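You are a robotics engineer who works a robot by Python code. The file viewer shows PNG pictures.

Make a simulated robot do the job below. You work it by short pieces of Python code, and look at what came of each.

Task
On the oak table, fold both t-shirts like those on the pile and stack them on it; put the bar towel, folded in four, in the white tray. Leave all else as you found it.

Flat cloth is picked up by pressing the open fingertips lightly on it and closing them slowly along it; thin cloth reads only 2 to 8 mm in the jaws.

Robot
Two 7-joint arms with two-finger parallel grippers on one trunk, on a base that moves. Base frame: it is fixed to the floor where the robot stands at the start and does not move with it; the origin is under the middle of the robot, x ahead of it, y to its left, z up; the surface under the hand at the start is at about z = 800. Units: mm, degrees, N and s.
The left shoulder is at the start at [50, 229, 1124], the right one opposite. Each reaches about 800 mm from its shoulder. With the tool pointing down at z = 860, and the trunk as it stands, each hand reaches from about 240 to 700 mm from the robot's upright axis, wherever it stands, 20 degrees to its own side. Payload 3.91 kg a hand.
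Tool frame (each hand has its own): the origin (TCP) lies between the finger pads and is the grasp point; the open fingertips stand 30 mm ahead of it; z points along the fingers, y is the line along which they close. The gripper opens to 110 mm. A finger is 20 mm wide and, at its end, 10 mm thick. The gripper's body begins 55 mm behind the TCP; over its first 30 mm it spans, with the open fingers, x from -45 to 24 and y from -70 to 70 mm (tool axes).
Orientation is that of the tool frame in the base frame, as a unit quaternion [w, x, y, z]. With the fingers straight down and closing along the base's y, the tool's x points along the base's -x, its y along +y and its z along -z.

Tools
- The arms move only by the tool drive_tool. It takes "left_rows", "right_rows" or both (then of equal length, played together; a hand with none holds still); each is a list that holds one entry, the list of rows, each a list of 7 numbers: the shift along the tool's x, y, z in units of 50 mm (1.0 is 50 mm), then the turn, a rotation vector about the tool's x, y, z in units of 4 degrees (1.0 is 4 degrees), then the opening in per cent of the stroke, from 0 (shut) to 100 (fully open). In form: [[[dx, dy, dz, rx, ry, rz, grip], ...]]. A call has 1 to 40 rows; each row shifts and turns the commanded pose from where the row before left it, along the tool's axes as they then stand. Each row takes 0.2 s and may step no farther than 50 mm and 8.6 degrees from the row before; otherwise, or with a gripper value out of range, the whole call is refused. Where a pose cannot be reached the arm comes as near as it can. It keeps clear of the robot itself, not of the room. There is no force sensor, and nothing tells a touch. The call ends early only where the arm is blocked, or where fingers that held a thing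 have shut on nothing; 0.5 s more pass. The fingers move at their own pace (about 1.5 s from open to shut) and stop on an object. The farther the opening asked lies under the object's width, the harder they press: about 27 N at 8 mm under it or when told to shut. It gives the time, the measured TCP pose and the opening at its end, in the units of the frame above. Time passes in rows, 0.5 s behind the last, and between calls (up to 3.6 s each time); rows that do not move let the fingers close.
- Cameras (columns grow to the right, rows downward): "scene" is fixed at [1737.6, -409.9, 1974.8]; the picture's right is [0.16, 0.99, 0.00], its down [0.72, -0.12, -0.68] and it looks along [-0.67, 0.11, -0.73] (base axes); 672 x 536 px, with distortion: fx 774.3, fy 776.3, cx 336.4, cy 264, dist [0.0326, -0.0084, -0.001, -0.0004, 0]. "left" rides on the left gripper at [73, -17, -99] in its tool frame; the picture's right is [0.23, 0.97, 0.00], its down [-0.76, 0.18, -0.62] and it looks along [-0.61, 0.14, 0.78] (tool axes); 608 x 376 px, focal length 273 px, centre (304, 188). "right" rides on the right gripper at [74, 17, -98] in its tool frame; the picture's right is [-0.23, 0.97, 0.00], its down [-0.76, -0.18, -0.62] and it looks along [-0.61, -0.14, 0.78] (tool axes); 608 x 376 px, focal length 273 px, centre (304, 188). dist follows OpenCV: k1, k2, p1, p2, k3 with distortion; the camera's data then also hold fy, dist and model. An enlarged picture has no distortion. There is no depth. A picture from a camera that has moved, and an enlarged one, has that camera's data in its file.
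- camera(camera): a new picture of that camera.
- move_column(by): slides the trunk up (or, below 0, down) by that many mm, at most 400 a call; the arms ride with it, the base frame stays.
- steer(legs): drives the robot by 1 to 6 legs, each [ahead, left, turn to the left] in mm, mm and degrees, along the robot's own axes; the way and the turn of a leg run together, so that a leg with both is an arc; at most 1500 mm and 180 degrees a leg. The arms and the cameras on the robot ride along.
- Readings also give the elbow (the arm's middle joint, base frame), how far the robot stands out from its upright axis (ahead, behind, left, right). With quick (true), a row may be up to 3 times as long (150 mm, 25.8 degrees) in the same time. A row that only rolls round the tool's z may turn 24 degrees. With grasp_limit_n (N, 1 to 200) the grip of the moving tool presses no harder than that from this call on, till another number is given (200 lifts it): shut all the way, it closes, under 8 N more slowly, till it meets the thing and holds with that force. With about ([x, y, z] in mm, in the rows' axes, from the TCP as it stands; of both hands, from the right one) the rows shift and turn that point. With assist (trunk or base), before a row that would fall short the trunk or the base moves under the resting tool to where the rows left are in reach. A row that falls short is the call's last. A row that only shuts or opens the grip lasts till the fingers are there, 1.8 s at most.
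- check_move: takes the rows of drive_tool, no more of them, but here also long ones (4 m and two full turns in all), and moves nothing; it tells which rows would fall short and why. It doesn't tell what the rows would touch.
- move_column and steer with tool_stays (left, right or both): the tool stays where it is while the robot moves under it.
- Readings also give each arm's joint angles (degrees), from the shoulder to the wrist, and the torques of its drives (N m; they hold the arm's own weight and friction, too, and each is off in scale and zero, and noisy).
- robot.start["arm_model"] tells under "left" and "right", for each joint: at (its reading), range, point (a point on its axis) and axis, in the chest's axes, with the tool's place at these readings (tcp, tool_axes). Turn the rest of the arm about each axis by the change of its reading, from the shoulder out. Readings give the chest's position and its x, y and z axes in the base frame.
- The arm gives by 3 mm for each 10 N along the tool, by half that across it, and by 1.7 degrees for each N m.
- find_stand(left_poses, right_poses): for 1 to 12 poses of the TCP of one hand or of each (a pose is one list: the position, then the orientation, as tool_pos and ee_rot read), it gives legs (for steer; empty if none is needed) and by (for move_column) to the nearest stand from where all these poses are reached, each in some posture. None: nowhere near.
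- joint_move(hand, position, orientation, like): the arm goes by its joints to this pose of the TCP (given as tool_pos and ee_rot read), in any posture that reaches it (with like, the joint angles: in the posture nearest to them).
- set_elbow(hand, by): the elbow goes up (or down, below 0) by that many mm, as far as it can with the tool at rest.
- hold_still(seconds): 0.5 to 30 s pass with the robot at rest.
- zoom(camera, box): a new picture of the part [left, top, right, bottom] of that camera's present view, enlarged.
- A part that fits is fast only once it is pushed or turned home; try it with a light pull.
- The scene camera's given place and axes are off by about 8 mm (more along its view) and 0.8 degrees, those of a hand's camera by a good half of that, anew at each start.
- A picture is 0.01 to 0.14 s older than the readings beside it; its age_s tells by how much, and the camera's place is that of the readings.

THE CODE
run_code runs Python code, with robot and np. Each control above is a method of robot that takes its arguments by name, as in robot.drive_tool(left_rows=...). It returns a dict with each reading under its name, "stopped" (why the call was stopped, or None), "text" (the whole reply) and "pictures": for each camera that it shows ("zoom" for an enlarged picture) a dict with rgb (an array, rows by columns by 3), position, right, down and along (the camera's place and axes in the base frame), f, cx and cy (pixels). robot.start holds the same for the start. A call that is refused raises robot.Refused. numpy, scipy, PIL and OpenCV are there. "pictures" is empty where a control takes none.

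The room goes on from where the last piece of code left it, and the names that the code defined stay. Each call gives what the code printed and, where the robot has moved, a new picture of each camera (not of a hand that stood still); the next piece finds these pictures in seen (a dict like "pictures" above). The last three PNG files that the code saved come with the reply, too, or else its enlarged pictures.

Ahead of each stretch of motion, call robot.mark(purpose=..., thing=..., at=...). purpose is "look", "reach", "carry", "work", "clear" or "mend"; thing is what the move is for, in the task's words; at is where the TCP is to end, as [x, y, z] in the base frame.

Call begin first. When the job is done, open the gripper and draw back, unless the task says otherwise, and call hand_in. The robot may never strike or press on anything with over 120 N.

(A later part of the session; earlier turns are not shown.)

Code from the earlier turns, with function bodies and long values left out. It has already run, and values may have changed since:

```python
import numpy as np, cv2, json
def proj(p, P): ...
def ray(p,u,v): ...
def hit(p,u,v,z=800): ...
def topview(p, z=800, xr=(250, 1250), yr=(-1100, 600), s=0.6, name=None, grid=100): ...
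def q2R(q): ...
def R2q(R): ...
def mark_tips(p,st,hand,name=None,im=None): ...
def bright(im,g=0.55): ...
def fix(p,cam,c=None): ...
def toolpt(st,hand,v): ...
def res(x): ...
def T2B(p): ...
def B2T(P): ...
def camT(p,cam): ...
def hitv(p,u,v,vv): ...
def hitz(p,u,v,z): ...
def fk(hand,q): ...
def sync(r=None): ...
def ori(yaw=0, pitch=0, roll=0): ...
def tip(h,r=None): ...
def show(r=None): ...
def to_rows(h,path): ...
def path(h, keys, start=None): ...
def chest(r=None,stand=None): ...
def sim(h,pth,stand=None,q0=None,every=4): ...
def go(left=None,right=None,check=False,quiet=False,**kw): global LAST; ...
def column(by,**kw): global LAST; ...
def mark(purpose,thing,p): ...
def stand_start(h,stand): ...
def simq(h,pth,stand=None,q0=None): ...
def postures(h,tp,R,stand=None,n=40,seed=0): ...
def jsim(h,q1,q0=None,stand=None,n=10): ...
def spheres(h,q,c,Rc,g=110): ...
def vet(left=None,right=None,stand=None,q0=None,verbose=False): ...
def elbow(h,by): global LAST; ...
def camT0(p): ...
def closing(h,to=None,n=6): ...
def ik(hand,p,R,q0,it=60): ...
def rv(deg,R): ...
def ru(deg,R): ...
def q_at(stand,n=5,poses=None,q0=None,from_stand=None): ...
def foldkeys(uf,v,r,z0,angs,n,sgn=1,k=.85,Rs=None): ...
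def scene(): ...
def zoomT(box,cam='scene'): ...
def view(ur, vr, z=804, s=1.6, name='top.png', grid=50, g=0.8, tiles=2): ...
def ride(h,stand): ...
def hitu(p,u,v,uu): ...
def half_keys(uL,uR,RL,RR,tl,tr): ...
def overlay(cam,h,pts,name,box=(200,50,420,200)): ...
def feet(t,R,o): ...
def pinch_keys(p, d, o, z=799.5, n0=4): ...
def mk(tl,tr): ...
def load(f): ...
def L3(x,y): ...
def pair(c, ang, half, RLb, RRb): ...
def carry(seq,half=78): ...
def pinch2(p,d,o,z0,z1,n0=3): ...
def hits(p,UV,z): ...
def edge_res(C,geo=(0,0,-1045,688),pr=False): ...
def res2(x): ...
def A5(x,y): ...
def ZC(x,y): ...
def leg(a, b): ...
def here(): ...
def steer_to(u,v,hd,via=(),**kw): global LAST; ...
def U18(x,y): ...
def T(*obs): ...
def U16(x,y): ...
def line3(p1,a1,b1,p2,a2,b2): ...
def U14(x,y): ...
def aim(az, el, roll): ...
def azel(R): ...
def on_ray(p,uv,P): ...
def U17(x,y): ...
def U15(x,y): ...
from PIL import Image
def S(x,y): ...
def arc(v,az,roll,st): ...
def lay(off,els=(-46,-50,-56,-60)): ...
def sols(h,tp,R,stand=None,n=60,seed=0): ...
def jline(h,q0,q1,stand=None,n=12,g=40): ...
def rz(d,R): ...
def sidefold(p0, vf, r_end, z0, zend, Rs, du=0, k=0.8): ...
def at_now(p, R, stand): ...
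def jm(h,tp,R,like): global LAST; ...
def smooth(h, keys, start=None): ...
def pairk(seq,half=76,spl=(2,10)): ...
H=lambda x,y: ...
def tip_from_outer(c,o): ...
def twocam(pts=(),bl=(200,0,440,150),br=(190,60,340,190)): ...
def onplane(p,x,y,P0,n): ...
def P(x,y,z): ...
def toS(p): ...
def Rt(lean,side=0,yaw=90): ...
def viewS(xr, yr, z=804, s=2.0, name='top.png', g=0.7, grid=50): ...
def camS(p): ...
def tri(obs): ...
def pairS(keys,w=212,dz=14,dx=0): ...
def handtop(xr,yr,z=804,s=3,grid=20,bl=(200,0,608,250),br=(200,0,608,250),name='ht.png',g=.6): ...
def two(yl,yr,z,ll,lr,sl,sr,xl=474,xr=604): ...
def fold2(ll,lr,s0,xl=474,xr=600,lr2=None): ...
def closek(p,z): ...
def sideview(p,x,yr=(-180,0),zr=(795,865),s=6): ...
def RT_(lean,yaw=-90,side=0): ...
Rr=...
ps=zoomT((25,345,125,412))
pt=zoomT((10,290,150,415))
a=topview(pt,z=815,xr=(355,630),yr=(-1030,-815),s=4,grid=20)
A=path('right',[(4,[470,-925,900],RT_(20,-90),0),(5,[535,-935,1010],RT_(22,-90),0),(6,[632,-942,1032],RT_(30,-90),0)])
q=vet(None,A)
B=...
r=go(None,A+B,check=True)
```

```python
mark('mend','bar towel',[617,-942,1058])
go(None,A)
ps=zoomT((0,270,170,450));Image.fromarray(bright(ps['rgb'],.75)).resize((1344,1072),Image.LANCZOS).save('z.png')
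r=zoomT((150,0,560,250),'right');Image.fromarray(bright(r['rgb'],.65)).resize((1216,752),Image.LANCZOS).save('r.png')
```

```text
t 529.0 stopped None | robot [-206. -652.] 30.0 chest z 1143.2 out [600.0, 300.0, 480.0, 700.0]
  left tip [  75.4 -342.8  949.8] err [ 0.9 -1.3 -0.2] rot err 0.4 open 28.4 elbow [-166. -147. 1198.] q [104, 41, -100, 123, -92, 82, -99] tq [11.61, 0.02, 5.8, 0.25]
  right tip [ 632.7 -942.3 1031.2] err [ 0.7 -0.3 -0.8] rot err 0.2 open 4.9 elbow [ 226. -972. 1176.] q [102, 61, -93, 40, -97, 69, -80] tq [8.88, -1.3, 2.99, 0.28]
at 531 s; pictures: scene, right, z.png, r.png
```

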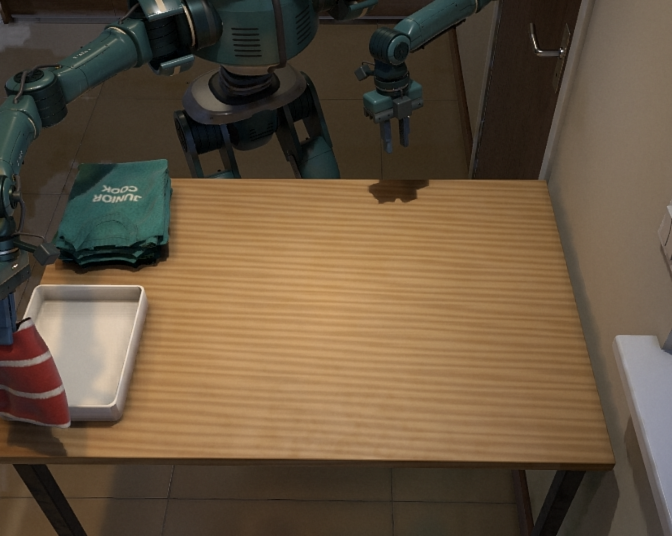

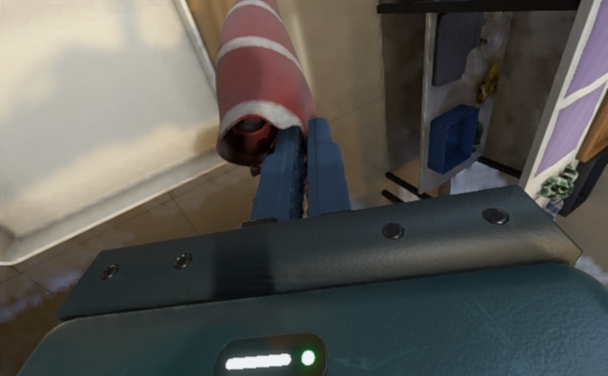

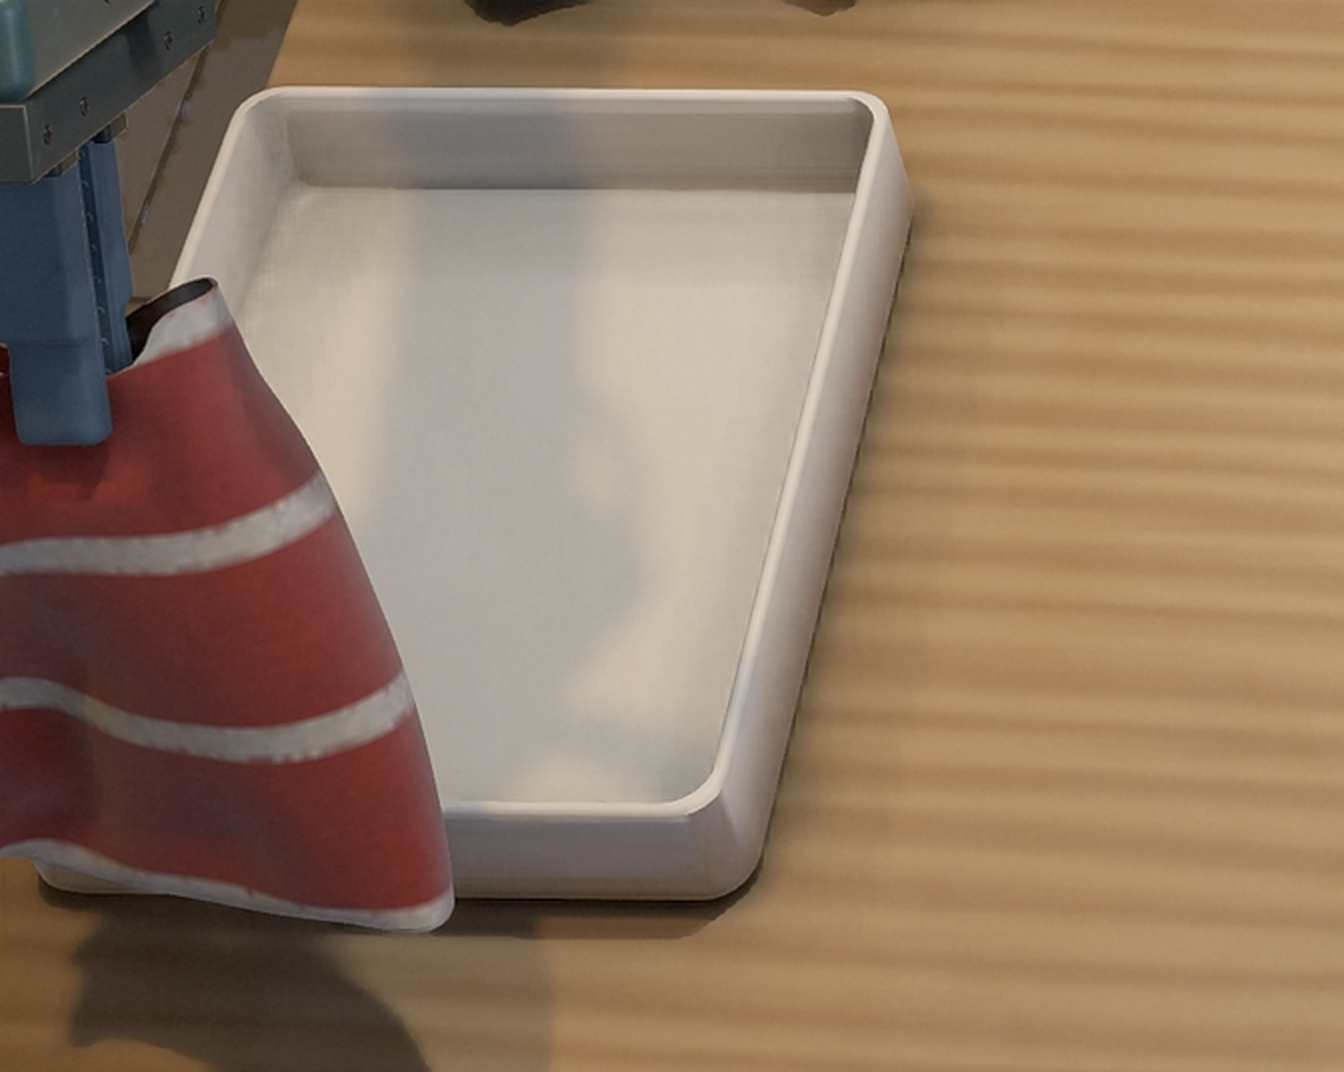

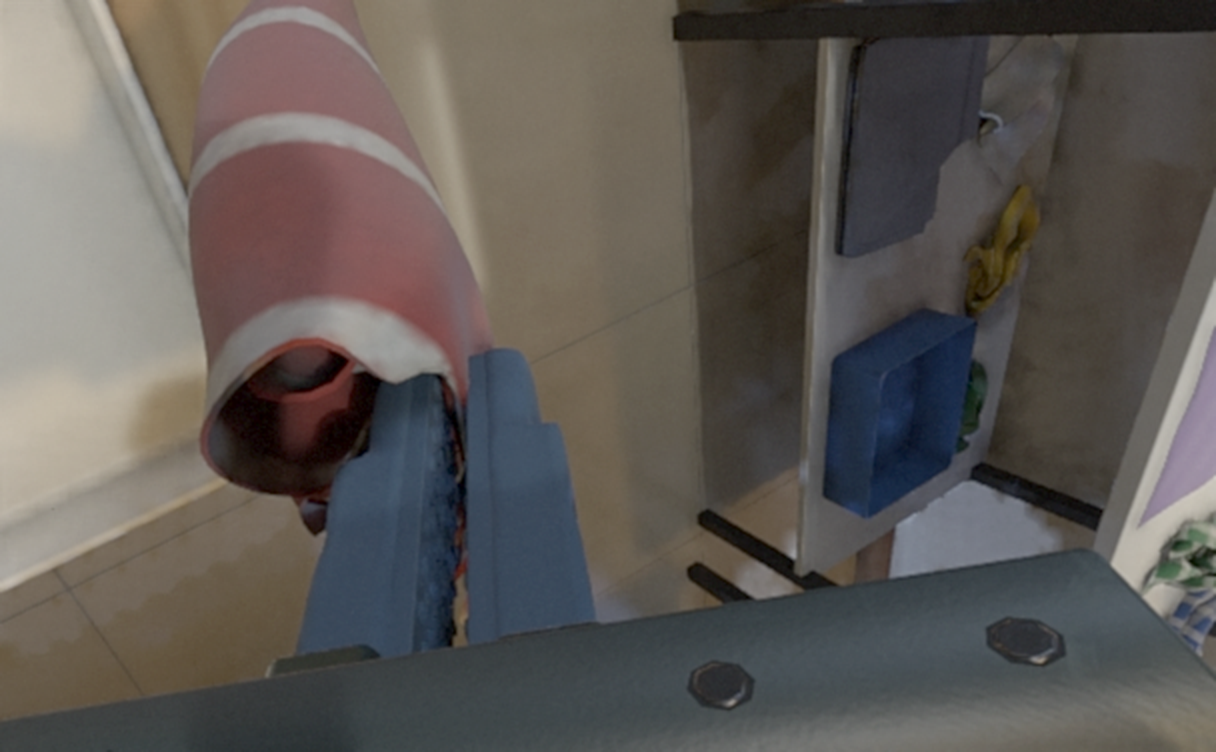

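```python
B1=path('right',[(4,[622,-942,975],RT_(32,-90),0),(4,[568,-941,945],RT_(34,-90),0),(4,[522,-939,898],RT_(34,-90),0),(3,[500,-937,874],RT_(33,-90),0)])
mark('mend','bar towel',[410,-929,852])
go(None,B1)
ps=zoomT((0,280,170,440));Image.fromarray(bright(ps['rgb'],.7)).resize((1344,1072),Image.LANCZOS).save('z.png')
r=zoomT((150,0,560,250),'right');Image.fromarray(bright(r['rgb'],.65)).resize((1216,752),Image.LANCZOS).save('r.png')
```

```text
t 534.5 stopped None | robot [-206. -652.] 30.0 chest z 1143.2 out [480.0, 300.0, 480.0, 620.0]
  left tip [  75.4 -342.7  949.8] err [ 0.8 -1.2 -0.2] rot err 0.4 open 28.4 elbow [-166. -147. 1198.] q [104, 41, -100, 123, -92, 82, -99] tq [11.69, -0.02, 5.63, 0.28]
  right tip [ 501.4 -937.8  873.2] err [ 1.4 -0.8 -0.8] rot err 0.3 open 4.9 elbow [  130. -1083.  1137.] q [84, 89, -100, 92, -114, 48, -45] tq [4.56, 1.41, 4.57, -0.34]
at 535 s; pictures: scene, right, z.png, r.png
```

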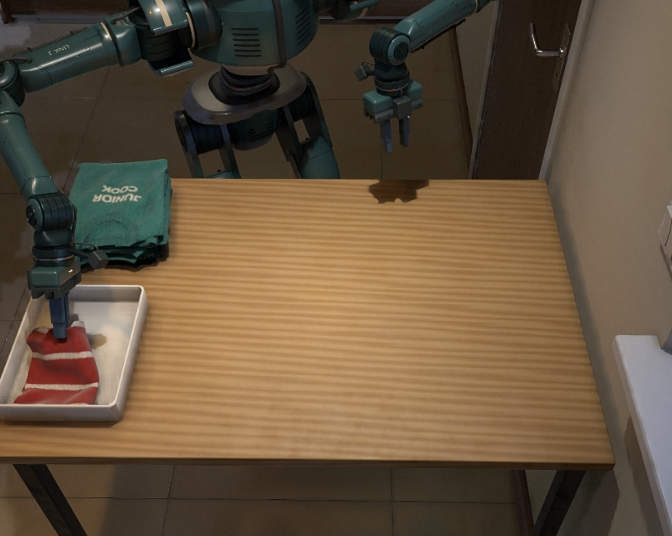

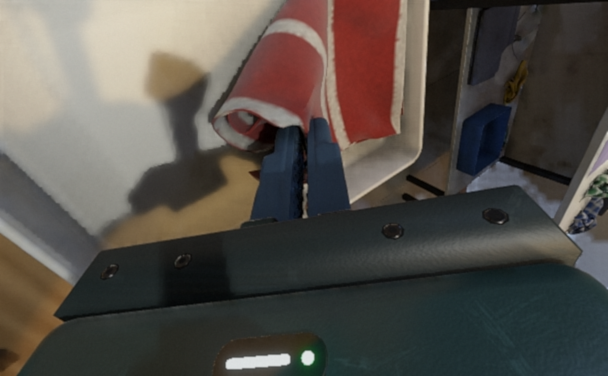

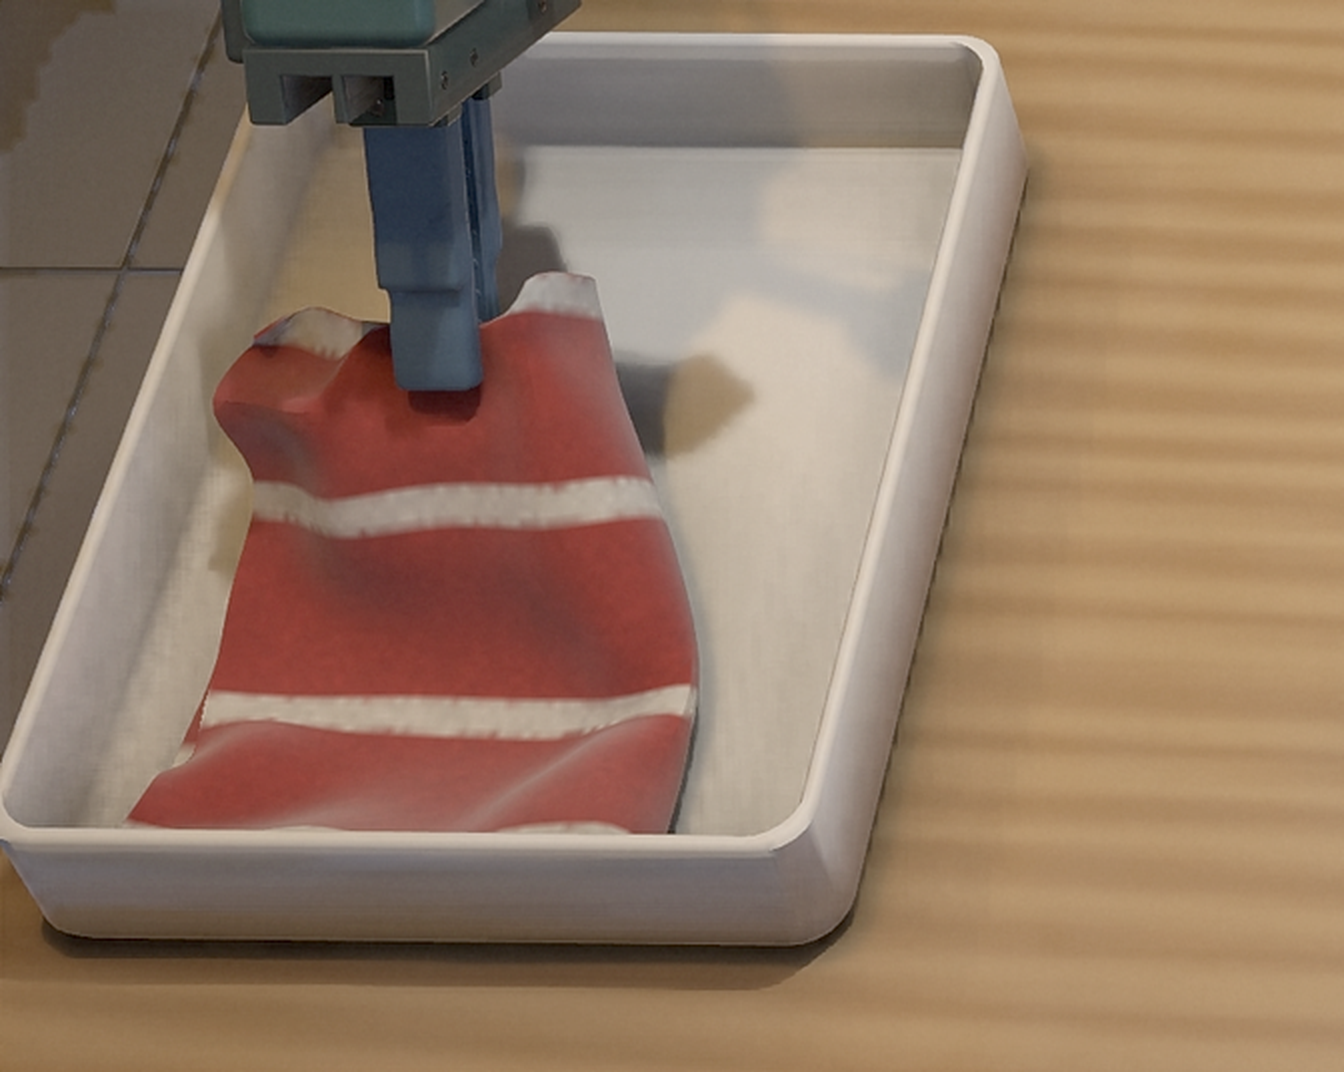

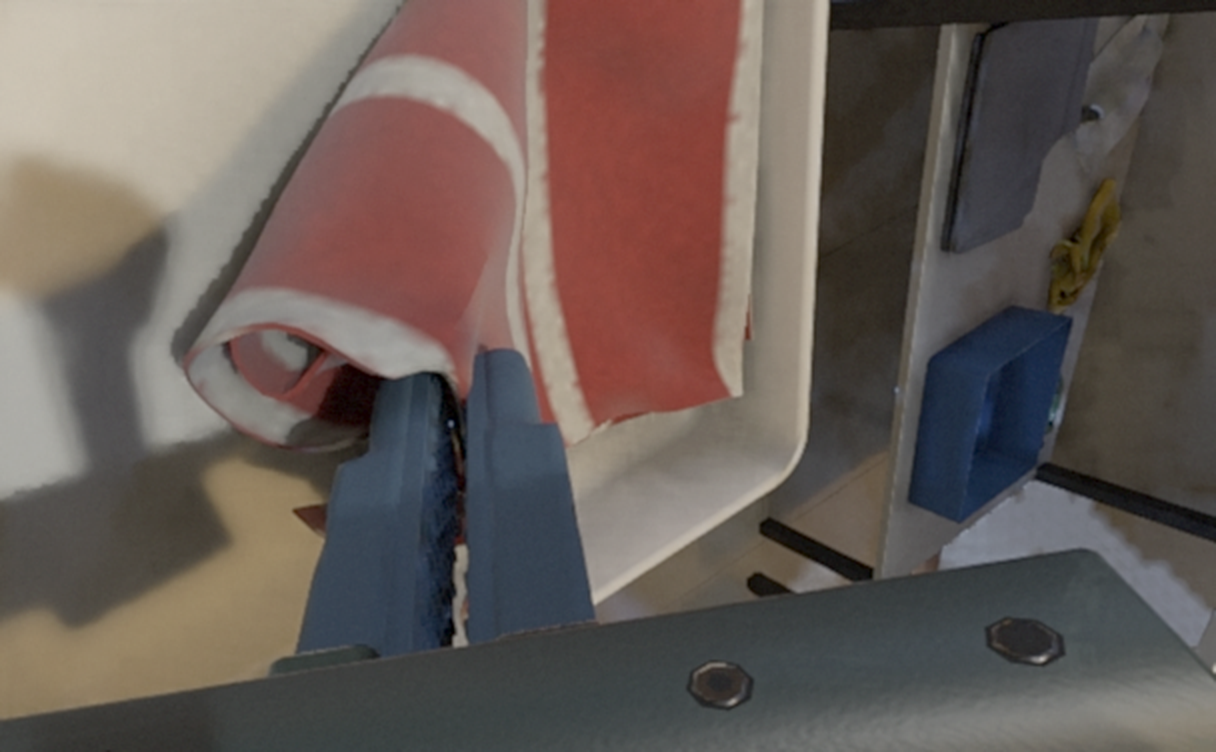

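```python
B2_=path('right',[(4,[462,-932,868],RT_(30,-90),0),(3,[443,-929,843],RT_(26,-90),0),(3,[436,-928,822],RT_(22,-90),0)])
mark('carry','bar towel',[425,-928,850])
go(None,B2_)
ps=zoomT((0,270,170,430));Image.fromarray(bright(ps['rgb'],.7)).resize((1344,1072),Image.LANCZOS).save('z.png')
r=zoomT((150,0,560,250),'right');Image.fromarray(bright(r['rgb'],.65)).resize((1216,752),Image.LANCZOS).save('r.png')
```

```text
t 537.5 stopped None | robot [-206. -652.] 30.0 chest z 1143.2 out [450.0, 300.0, 480.0, 590.0]
  left tip [  75.4 -342.8  949.8] err [ 0.9 -1.3 -0.2] rot err 0.4 open 28.4 elbow [-166. -147. 1198.] q [104, 41, -100, 123, -92, 82, -99] tq [11.62, -0.18, 5.71, 0.19]
  right tip [ 437.9 -928.5  820.7] err [ 1.9 -0.5 -1.3] rot err 0.3 open 4.9 elbow [  124. -1087.  1136.] q [80, 90, -101, 98, -111, 52, -43] tq [3.9, 2.0, 4.22, 0.18]
at 538 s; pictures: scene, right, z.png, r.png
```

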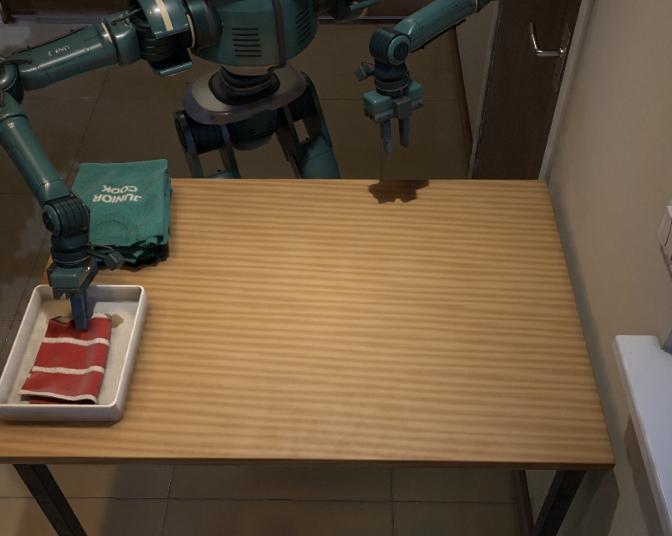

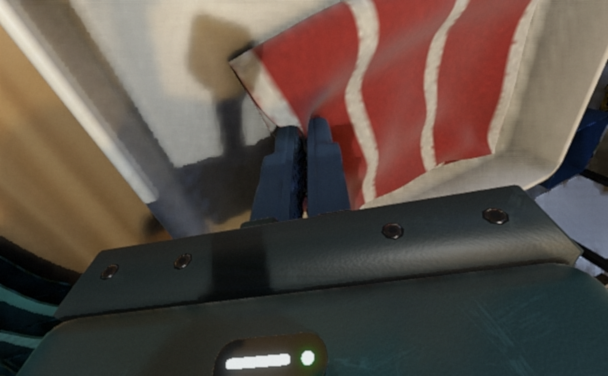

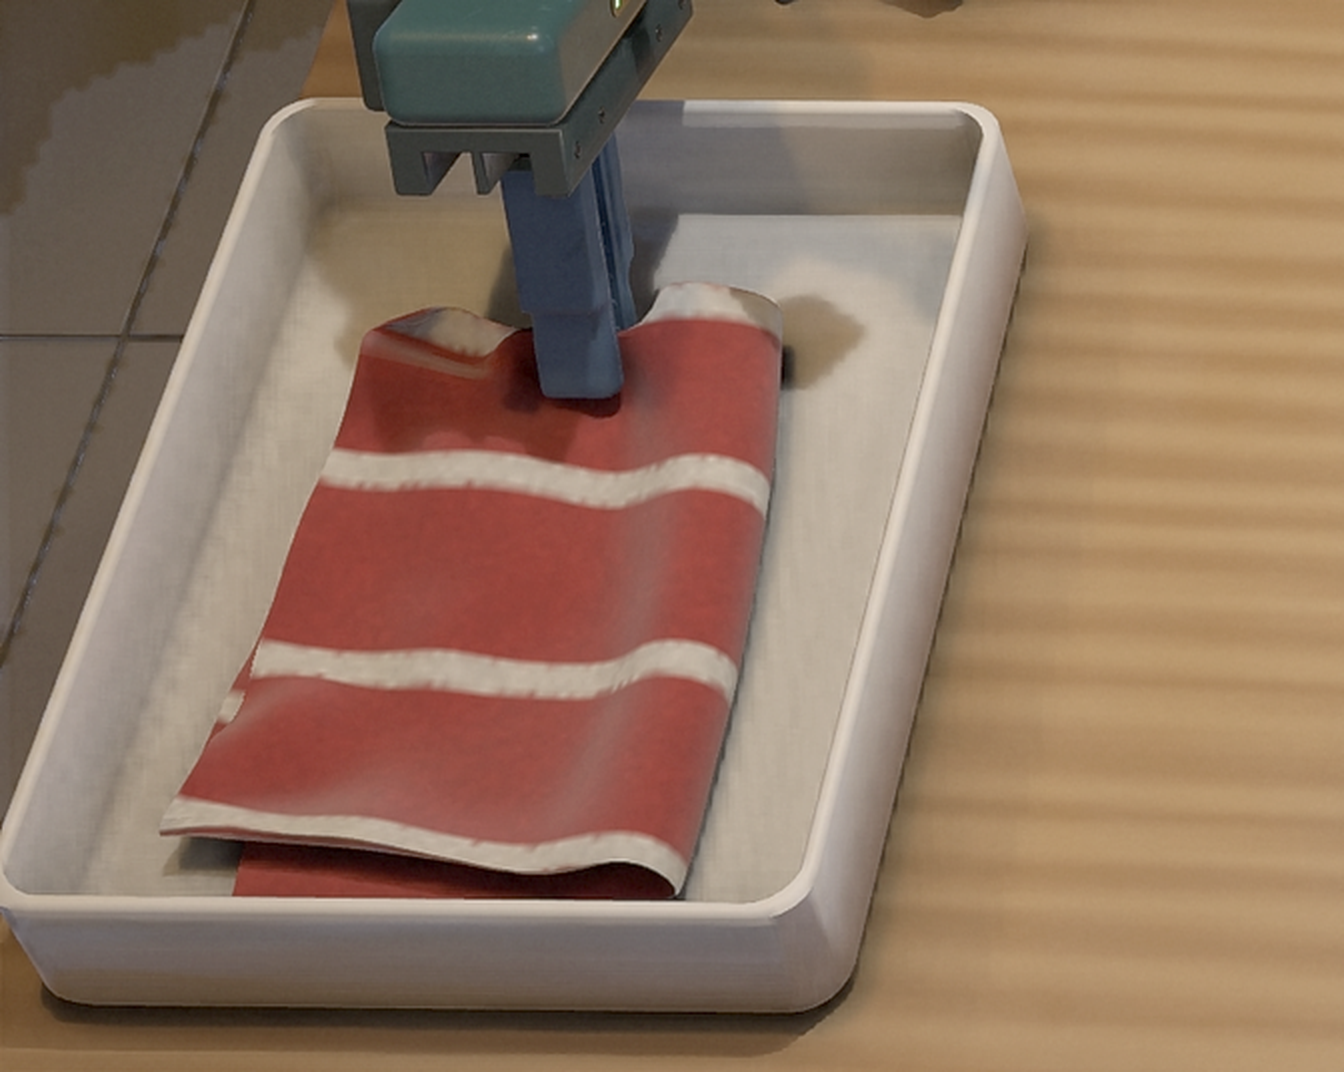

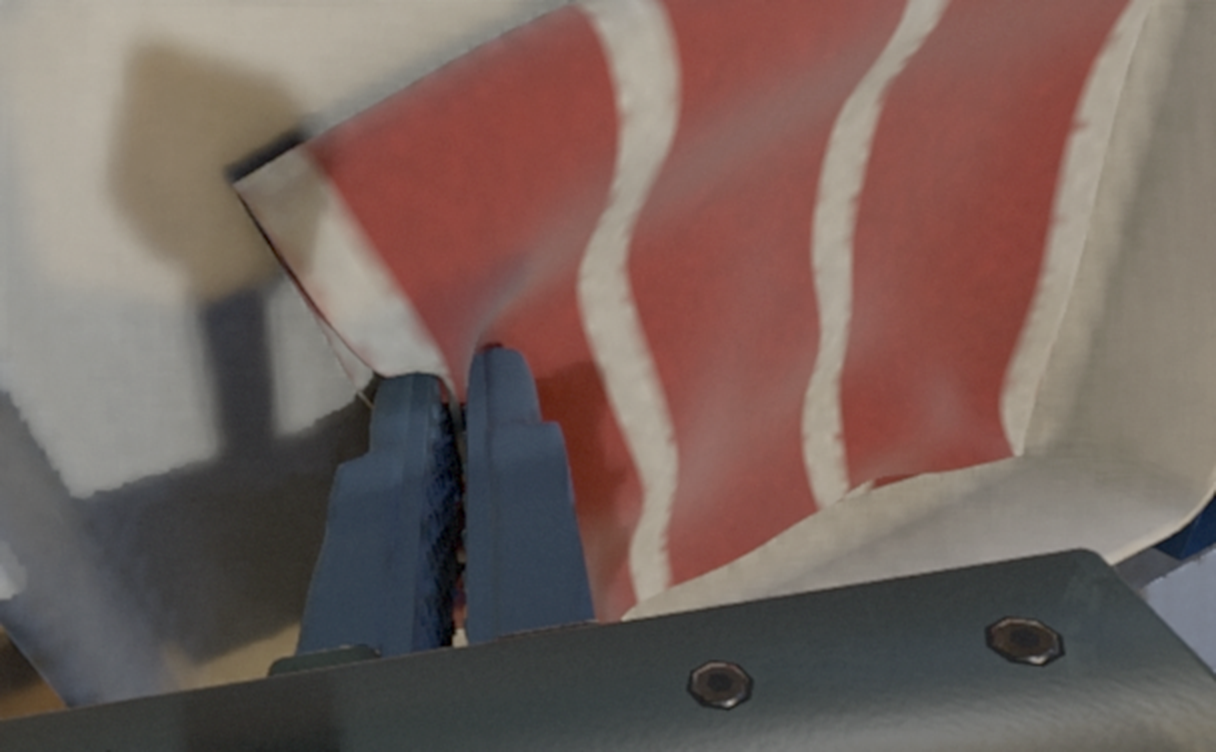

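```python
C=path('right',[(4,[428,-928,820],RT_(10,-90),28),(3,[410,-928,821],RT_(5,-90),30),(5,[408,-926,900],RT_(8,-90),44)])
q=vet(None,C)
mark('clear','bar towel',[404,-926,930])
go(None,C)
ps=zoomT((0,270,170,430));Image.fromarray(bright(ps['rgb'],.7)).resize((1344,1072),Image.LANCZOS).save('z.png')
r=zoomT((200,0,560,222),'right');Image.fromarray(bright(r['rgb'],.65)).resize((1216,752),Image.LANCZOS).save('r.png')
a=topview(zoomT((10,290,150,415)),z=812,xr=(355,630),yr=(-1030,-815),s=4,grid=20);Image.fromarray(bright(np.array(a),.7)).save('top.png')
```

```text
ik err L/R [0.  0.2] | clear hands 389@3 wall 112@0 handle/sill 154 table 79 | joint margin [21. 36.]
  end q [ 104.   41. -100.  123.  -92.   82.  -99.] [ 89.  90. -93.  96. -95.  79. -53.] elbows [-166. -147. 1197.] [  124. -1087.  1142.]
t 540.4 stopped None | robot [-206. -652.] 30.0 chest z 1143.2 out [450.0, 300.0, 480.0, 590.0]
  left tip [  75.4 -342.8  949.7] err [ 0.9 -1.3 -0.3] rot err 0.4 open 28.4 elbow [-166. -147. 1198.] q [104, 41, -100, 123, -92, 82, -99] tq [11.71, -0.01, 5.66, 0.19]
  right tip [ 409.7 -927.7  898.7] err [ 1.7 -1.7 -1.3] rot err 0.1 open 44.1 elbow [  125. -1087.  1142.] q [86, 90, -91, 96, -95, 79, -54] tq [4.27, 0.74, 4.73, -0.17]
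at 540 s; pictures: scene, right, z.png, r.png, top.png
```

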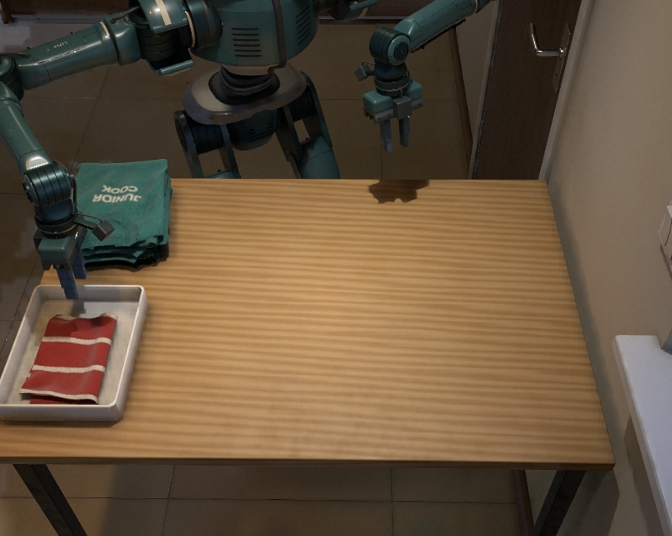

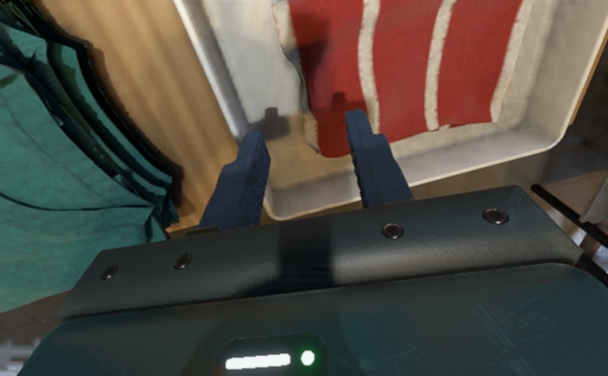

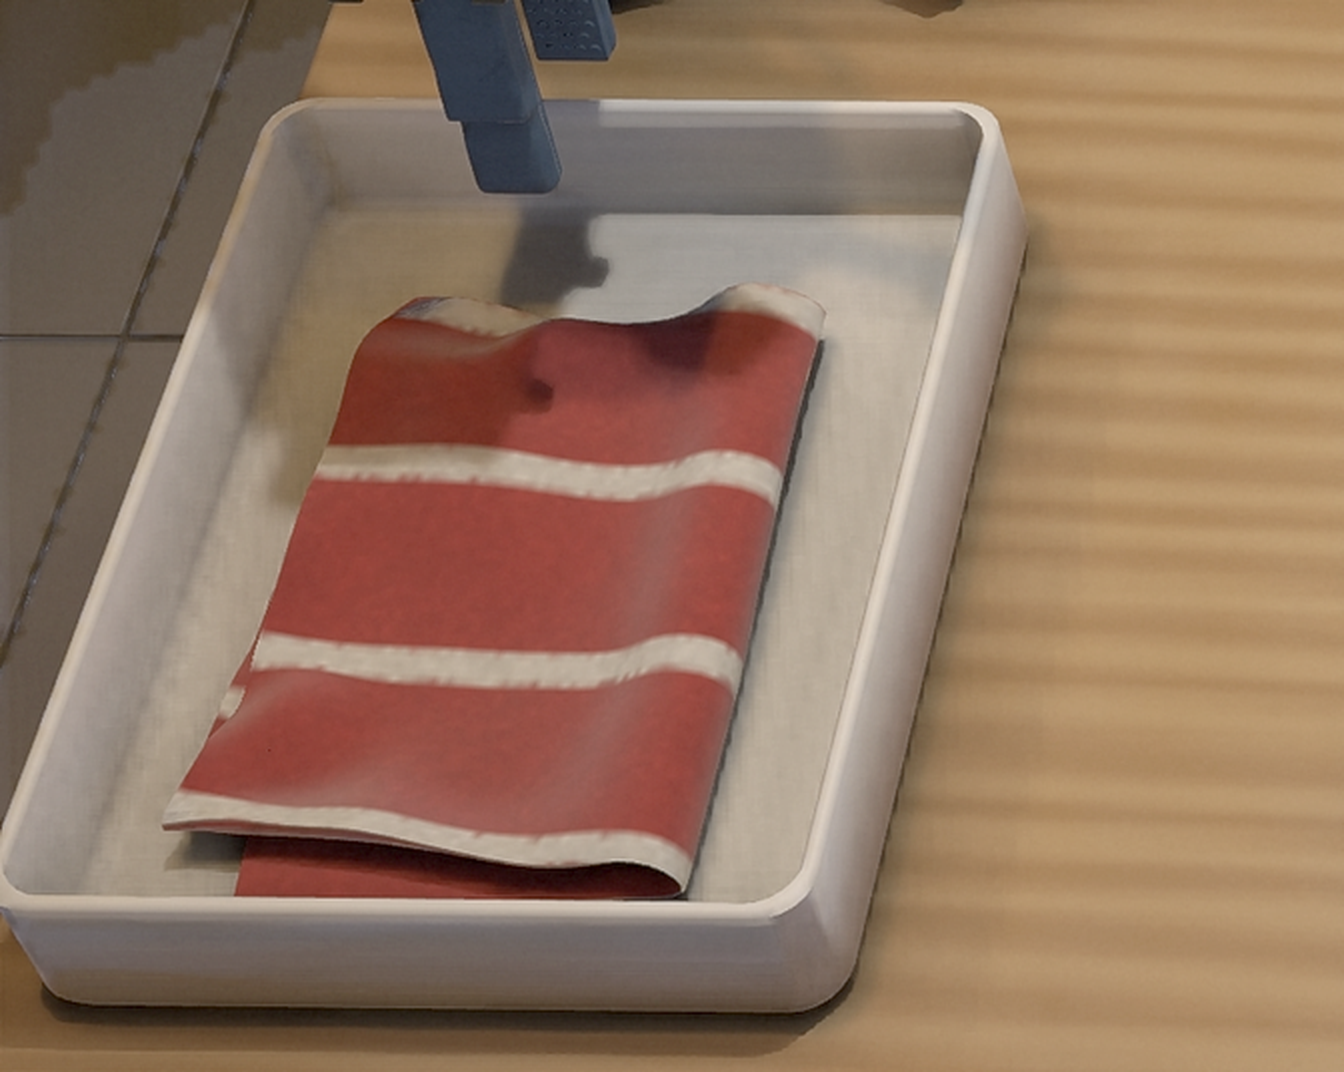

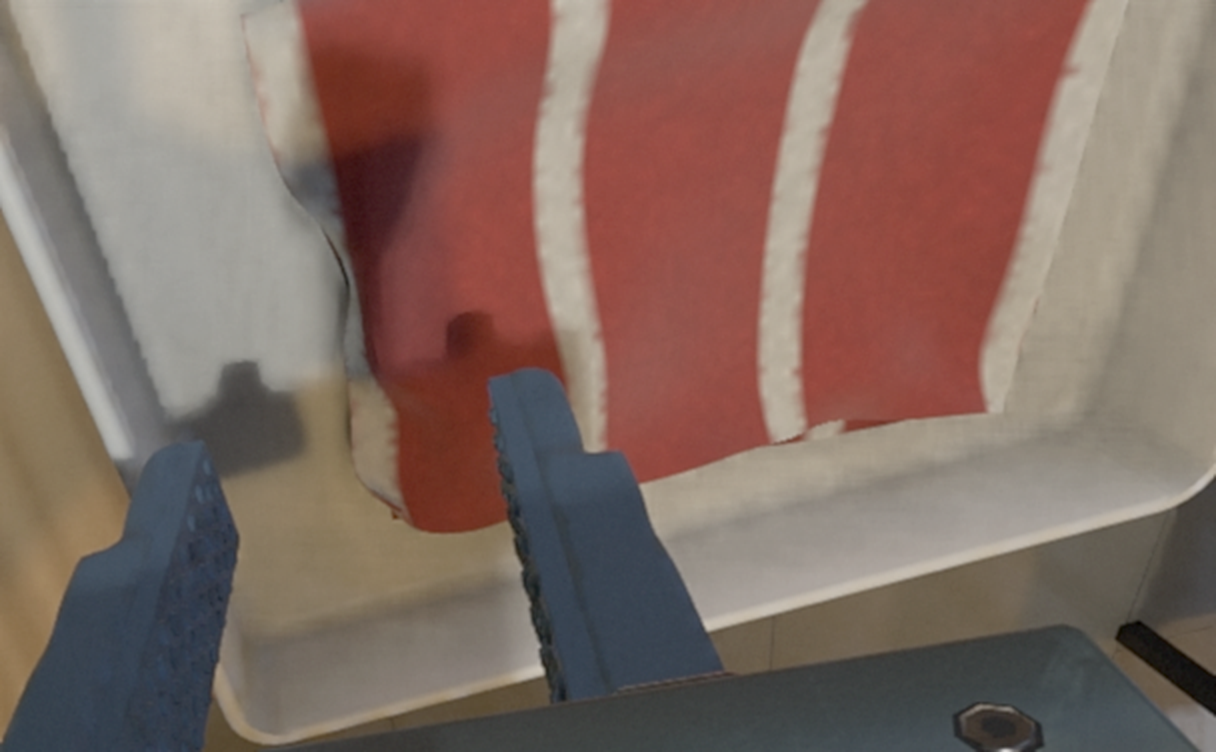

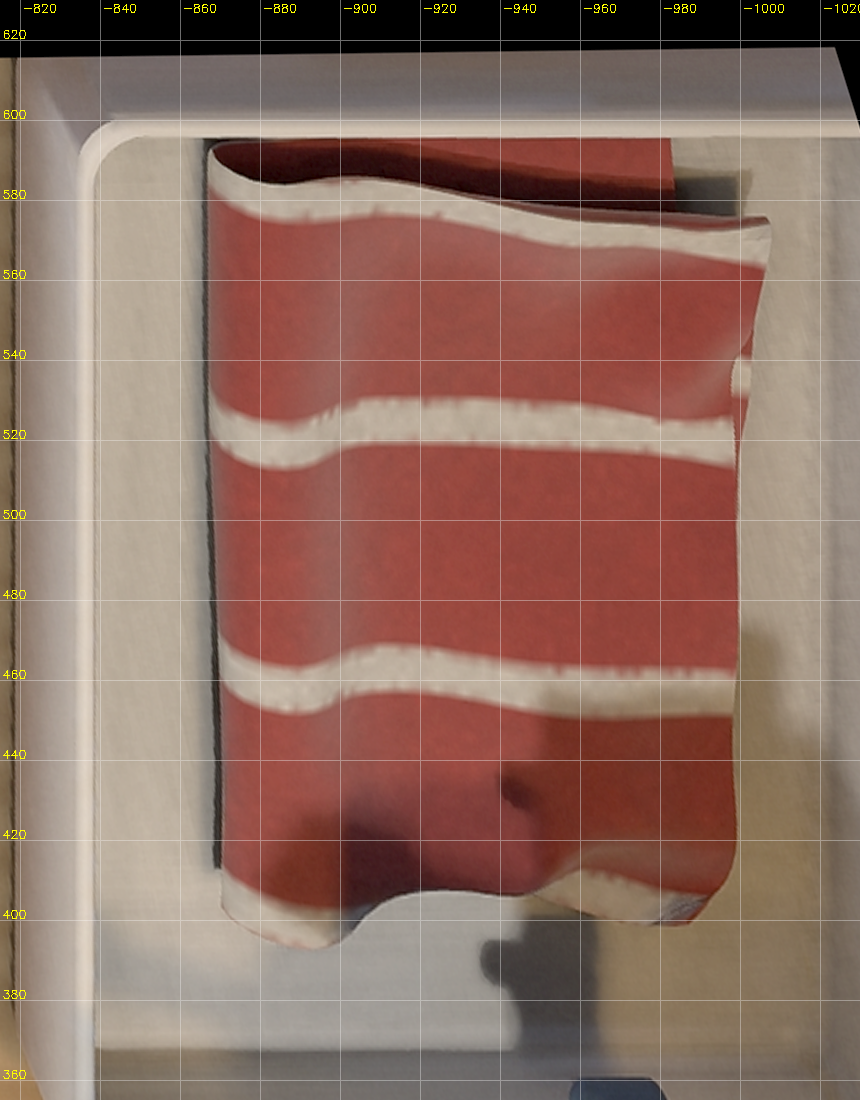

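```python
Rr=path('right',[(4,[400,-885,985],RT_(8,-85),70),(8,[270,-630,1010],RT_(6,-65),108)])
Ll=path('left',[(12,P(380,160,985),Rt(10,0,0),108)])
q=vet(Ll,Rr)
r=go(Ll,Rr,check=True)
if 'every row' in r['text']:
    mark('clear','bar towel',[267,-630,1040])
    go(Ll,Rr)
    ps=zoomT((0,140,260,440));Image.fromarray(bright(ps['rgb'],.7)).resize((1344,1072),Image.LANCZOS).save('z.png')
    pp=zoomT((40,145,190,280));Image.fromarray(bright(pp['rgb'],.55)).resize((1344,1072),Image.LANCZOS).save('pile.png')
    s0=robot.start['pictures']['scene']['rgb'];s1=robot.camera(camera='scene')['pictures']['scene']['rgb']
    Image.fromarray(np.hstack([s0,s1])).save('cmp.png')
```

```text
ik err L/R [0.  0.2] | clear hands 206@11 wall 102@11 handle/sill 154 table 197 | joint margin [16. 22.]
  end q [ 108.   49.  -98.  128.  -87.   86. -102.] [ 121.   50. -111.  114.  -77.   85.  -25.] elbows [-208. -137. 1209.] [ 227. -930. 1247.]
max step 51.2 mm 2.5 deg
every row is in reach
Traceback (most recent call last):
  File "code233", line 7, in <module>
    go(Ll,Rr)
    ~~^^^^^^^
  File "code9", line 95, in go
    r=robot.drive_tool(**args,**kw);LAST=r
Refused: row 12 steps farther than a row can; nothing moved
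at 540 s; pictures: scene
```

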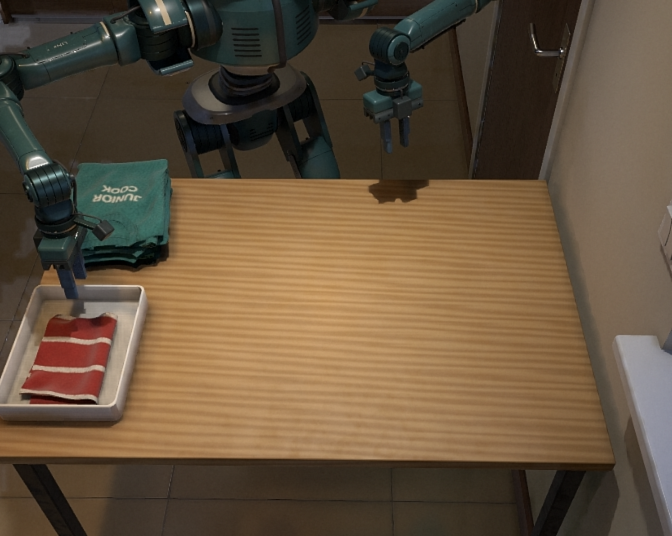

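```python
Rr=path('right',[(4,[400,-885,985],RT_(8,-85),70),(9,[300,-670,1005],RT_(6,-70),108)])
Ll=path('left',[(13,None,None,108)])
q=vet(Ll,Rr)
r=go(Ll,Rr,check=True)
if 'every row' in r['text']:
    mark('clear','bar towel',[297,-670,1035])
    go(Ll,Rr)
    ps=zoomT((0,140,260,440));Image.fromarray(bright(ps['rgb'],.7)).resize((1344,1072),Image.LANCZOS).save('z.png')
    pp=zoomT((40,145,190,280));Image.fromarray(bright(pp['rgb'],.55)).resize((1344,1072),Image.LANCZOS).save('pile.png')
    s0=robot.start['pictures']['scene']['rgb'];s1=robot.camera(camera='scene')['pictures']['scene']['rgb']
    Image.fromarray(np.hstack([s0,s1])).save('cmp.png')
```

```text
ik err L/R [0.  0.2] | clear hands 230@12 wall 112@0 handle/sill 154 table 197 | joint margin [21. 22.]
  end q [ 104.   42. -100.  123.  -92.   82.  -99.] [ 121.   57. -113.  113.  -79.   87.  -27.] elbows [-167. -147. 1197.] [ 217. -965. 1231.]
max step 36.5 mm 1.7 deg
every row is in reach
t 543.5 stopped None | robot [-206. -652.] 30.0 chest z 1142.5 out [500.0, 300.0, 480.0, 550.0]
  left tip [  75.1 -343.1  950. ] err [ 0.5 -1.6  0. ] rot err 0.4 open 107.9 elbow [-167. -147. 1197.] q [104, 41, -100, 122, -92, 82, -99] tq [11.38, 0.41, 5.77, 0.16]
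  right tip [ 300.2 -671.9 1003.4] err [ 0.2 -1.9 -1.6] rot err 0.3 open 108.2 elbow [ 232. -963. 1162.] q [95, 60, -81, 114, -88, 100, -26] tq [6.96, 0.17, 4.13, -0.56]
at 543 s; pictures: scene, right, left, z.png, pile.png, cmp.png
```

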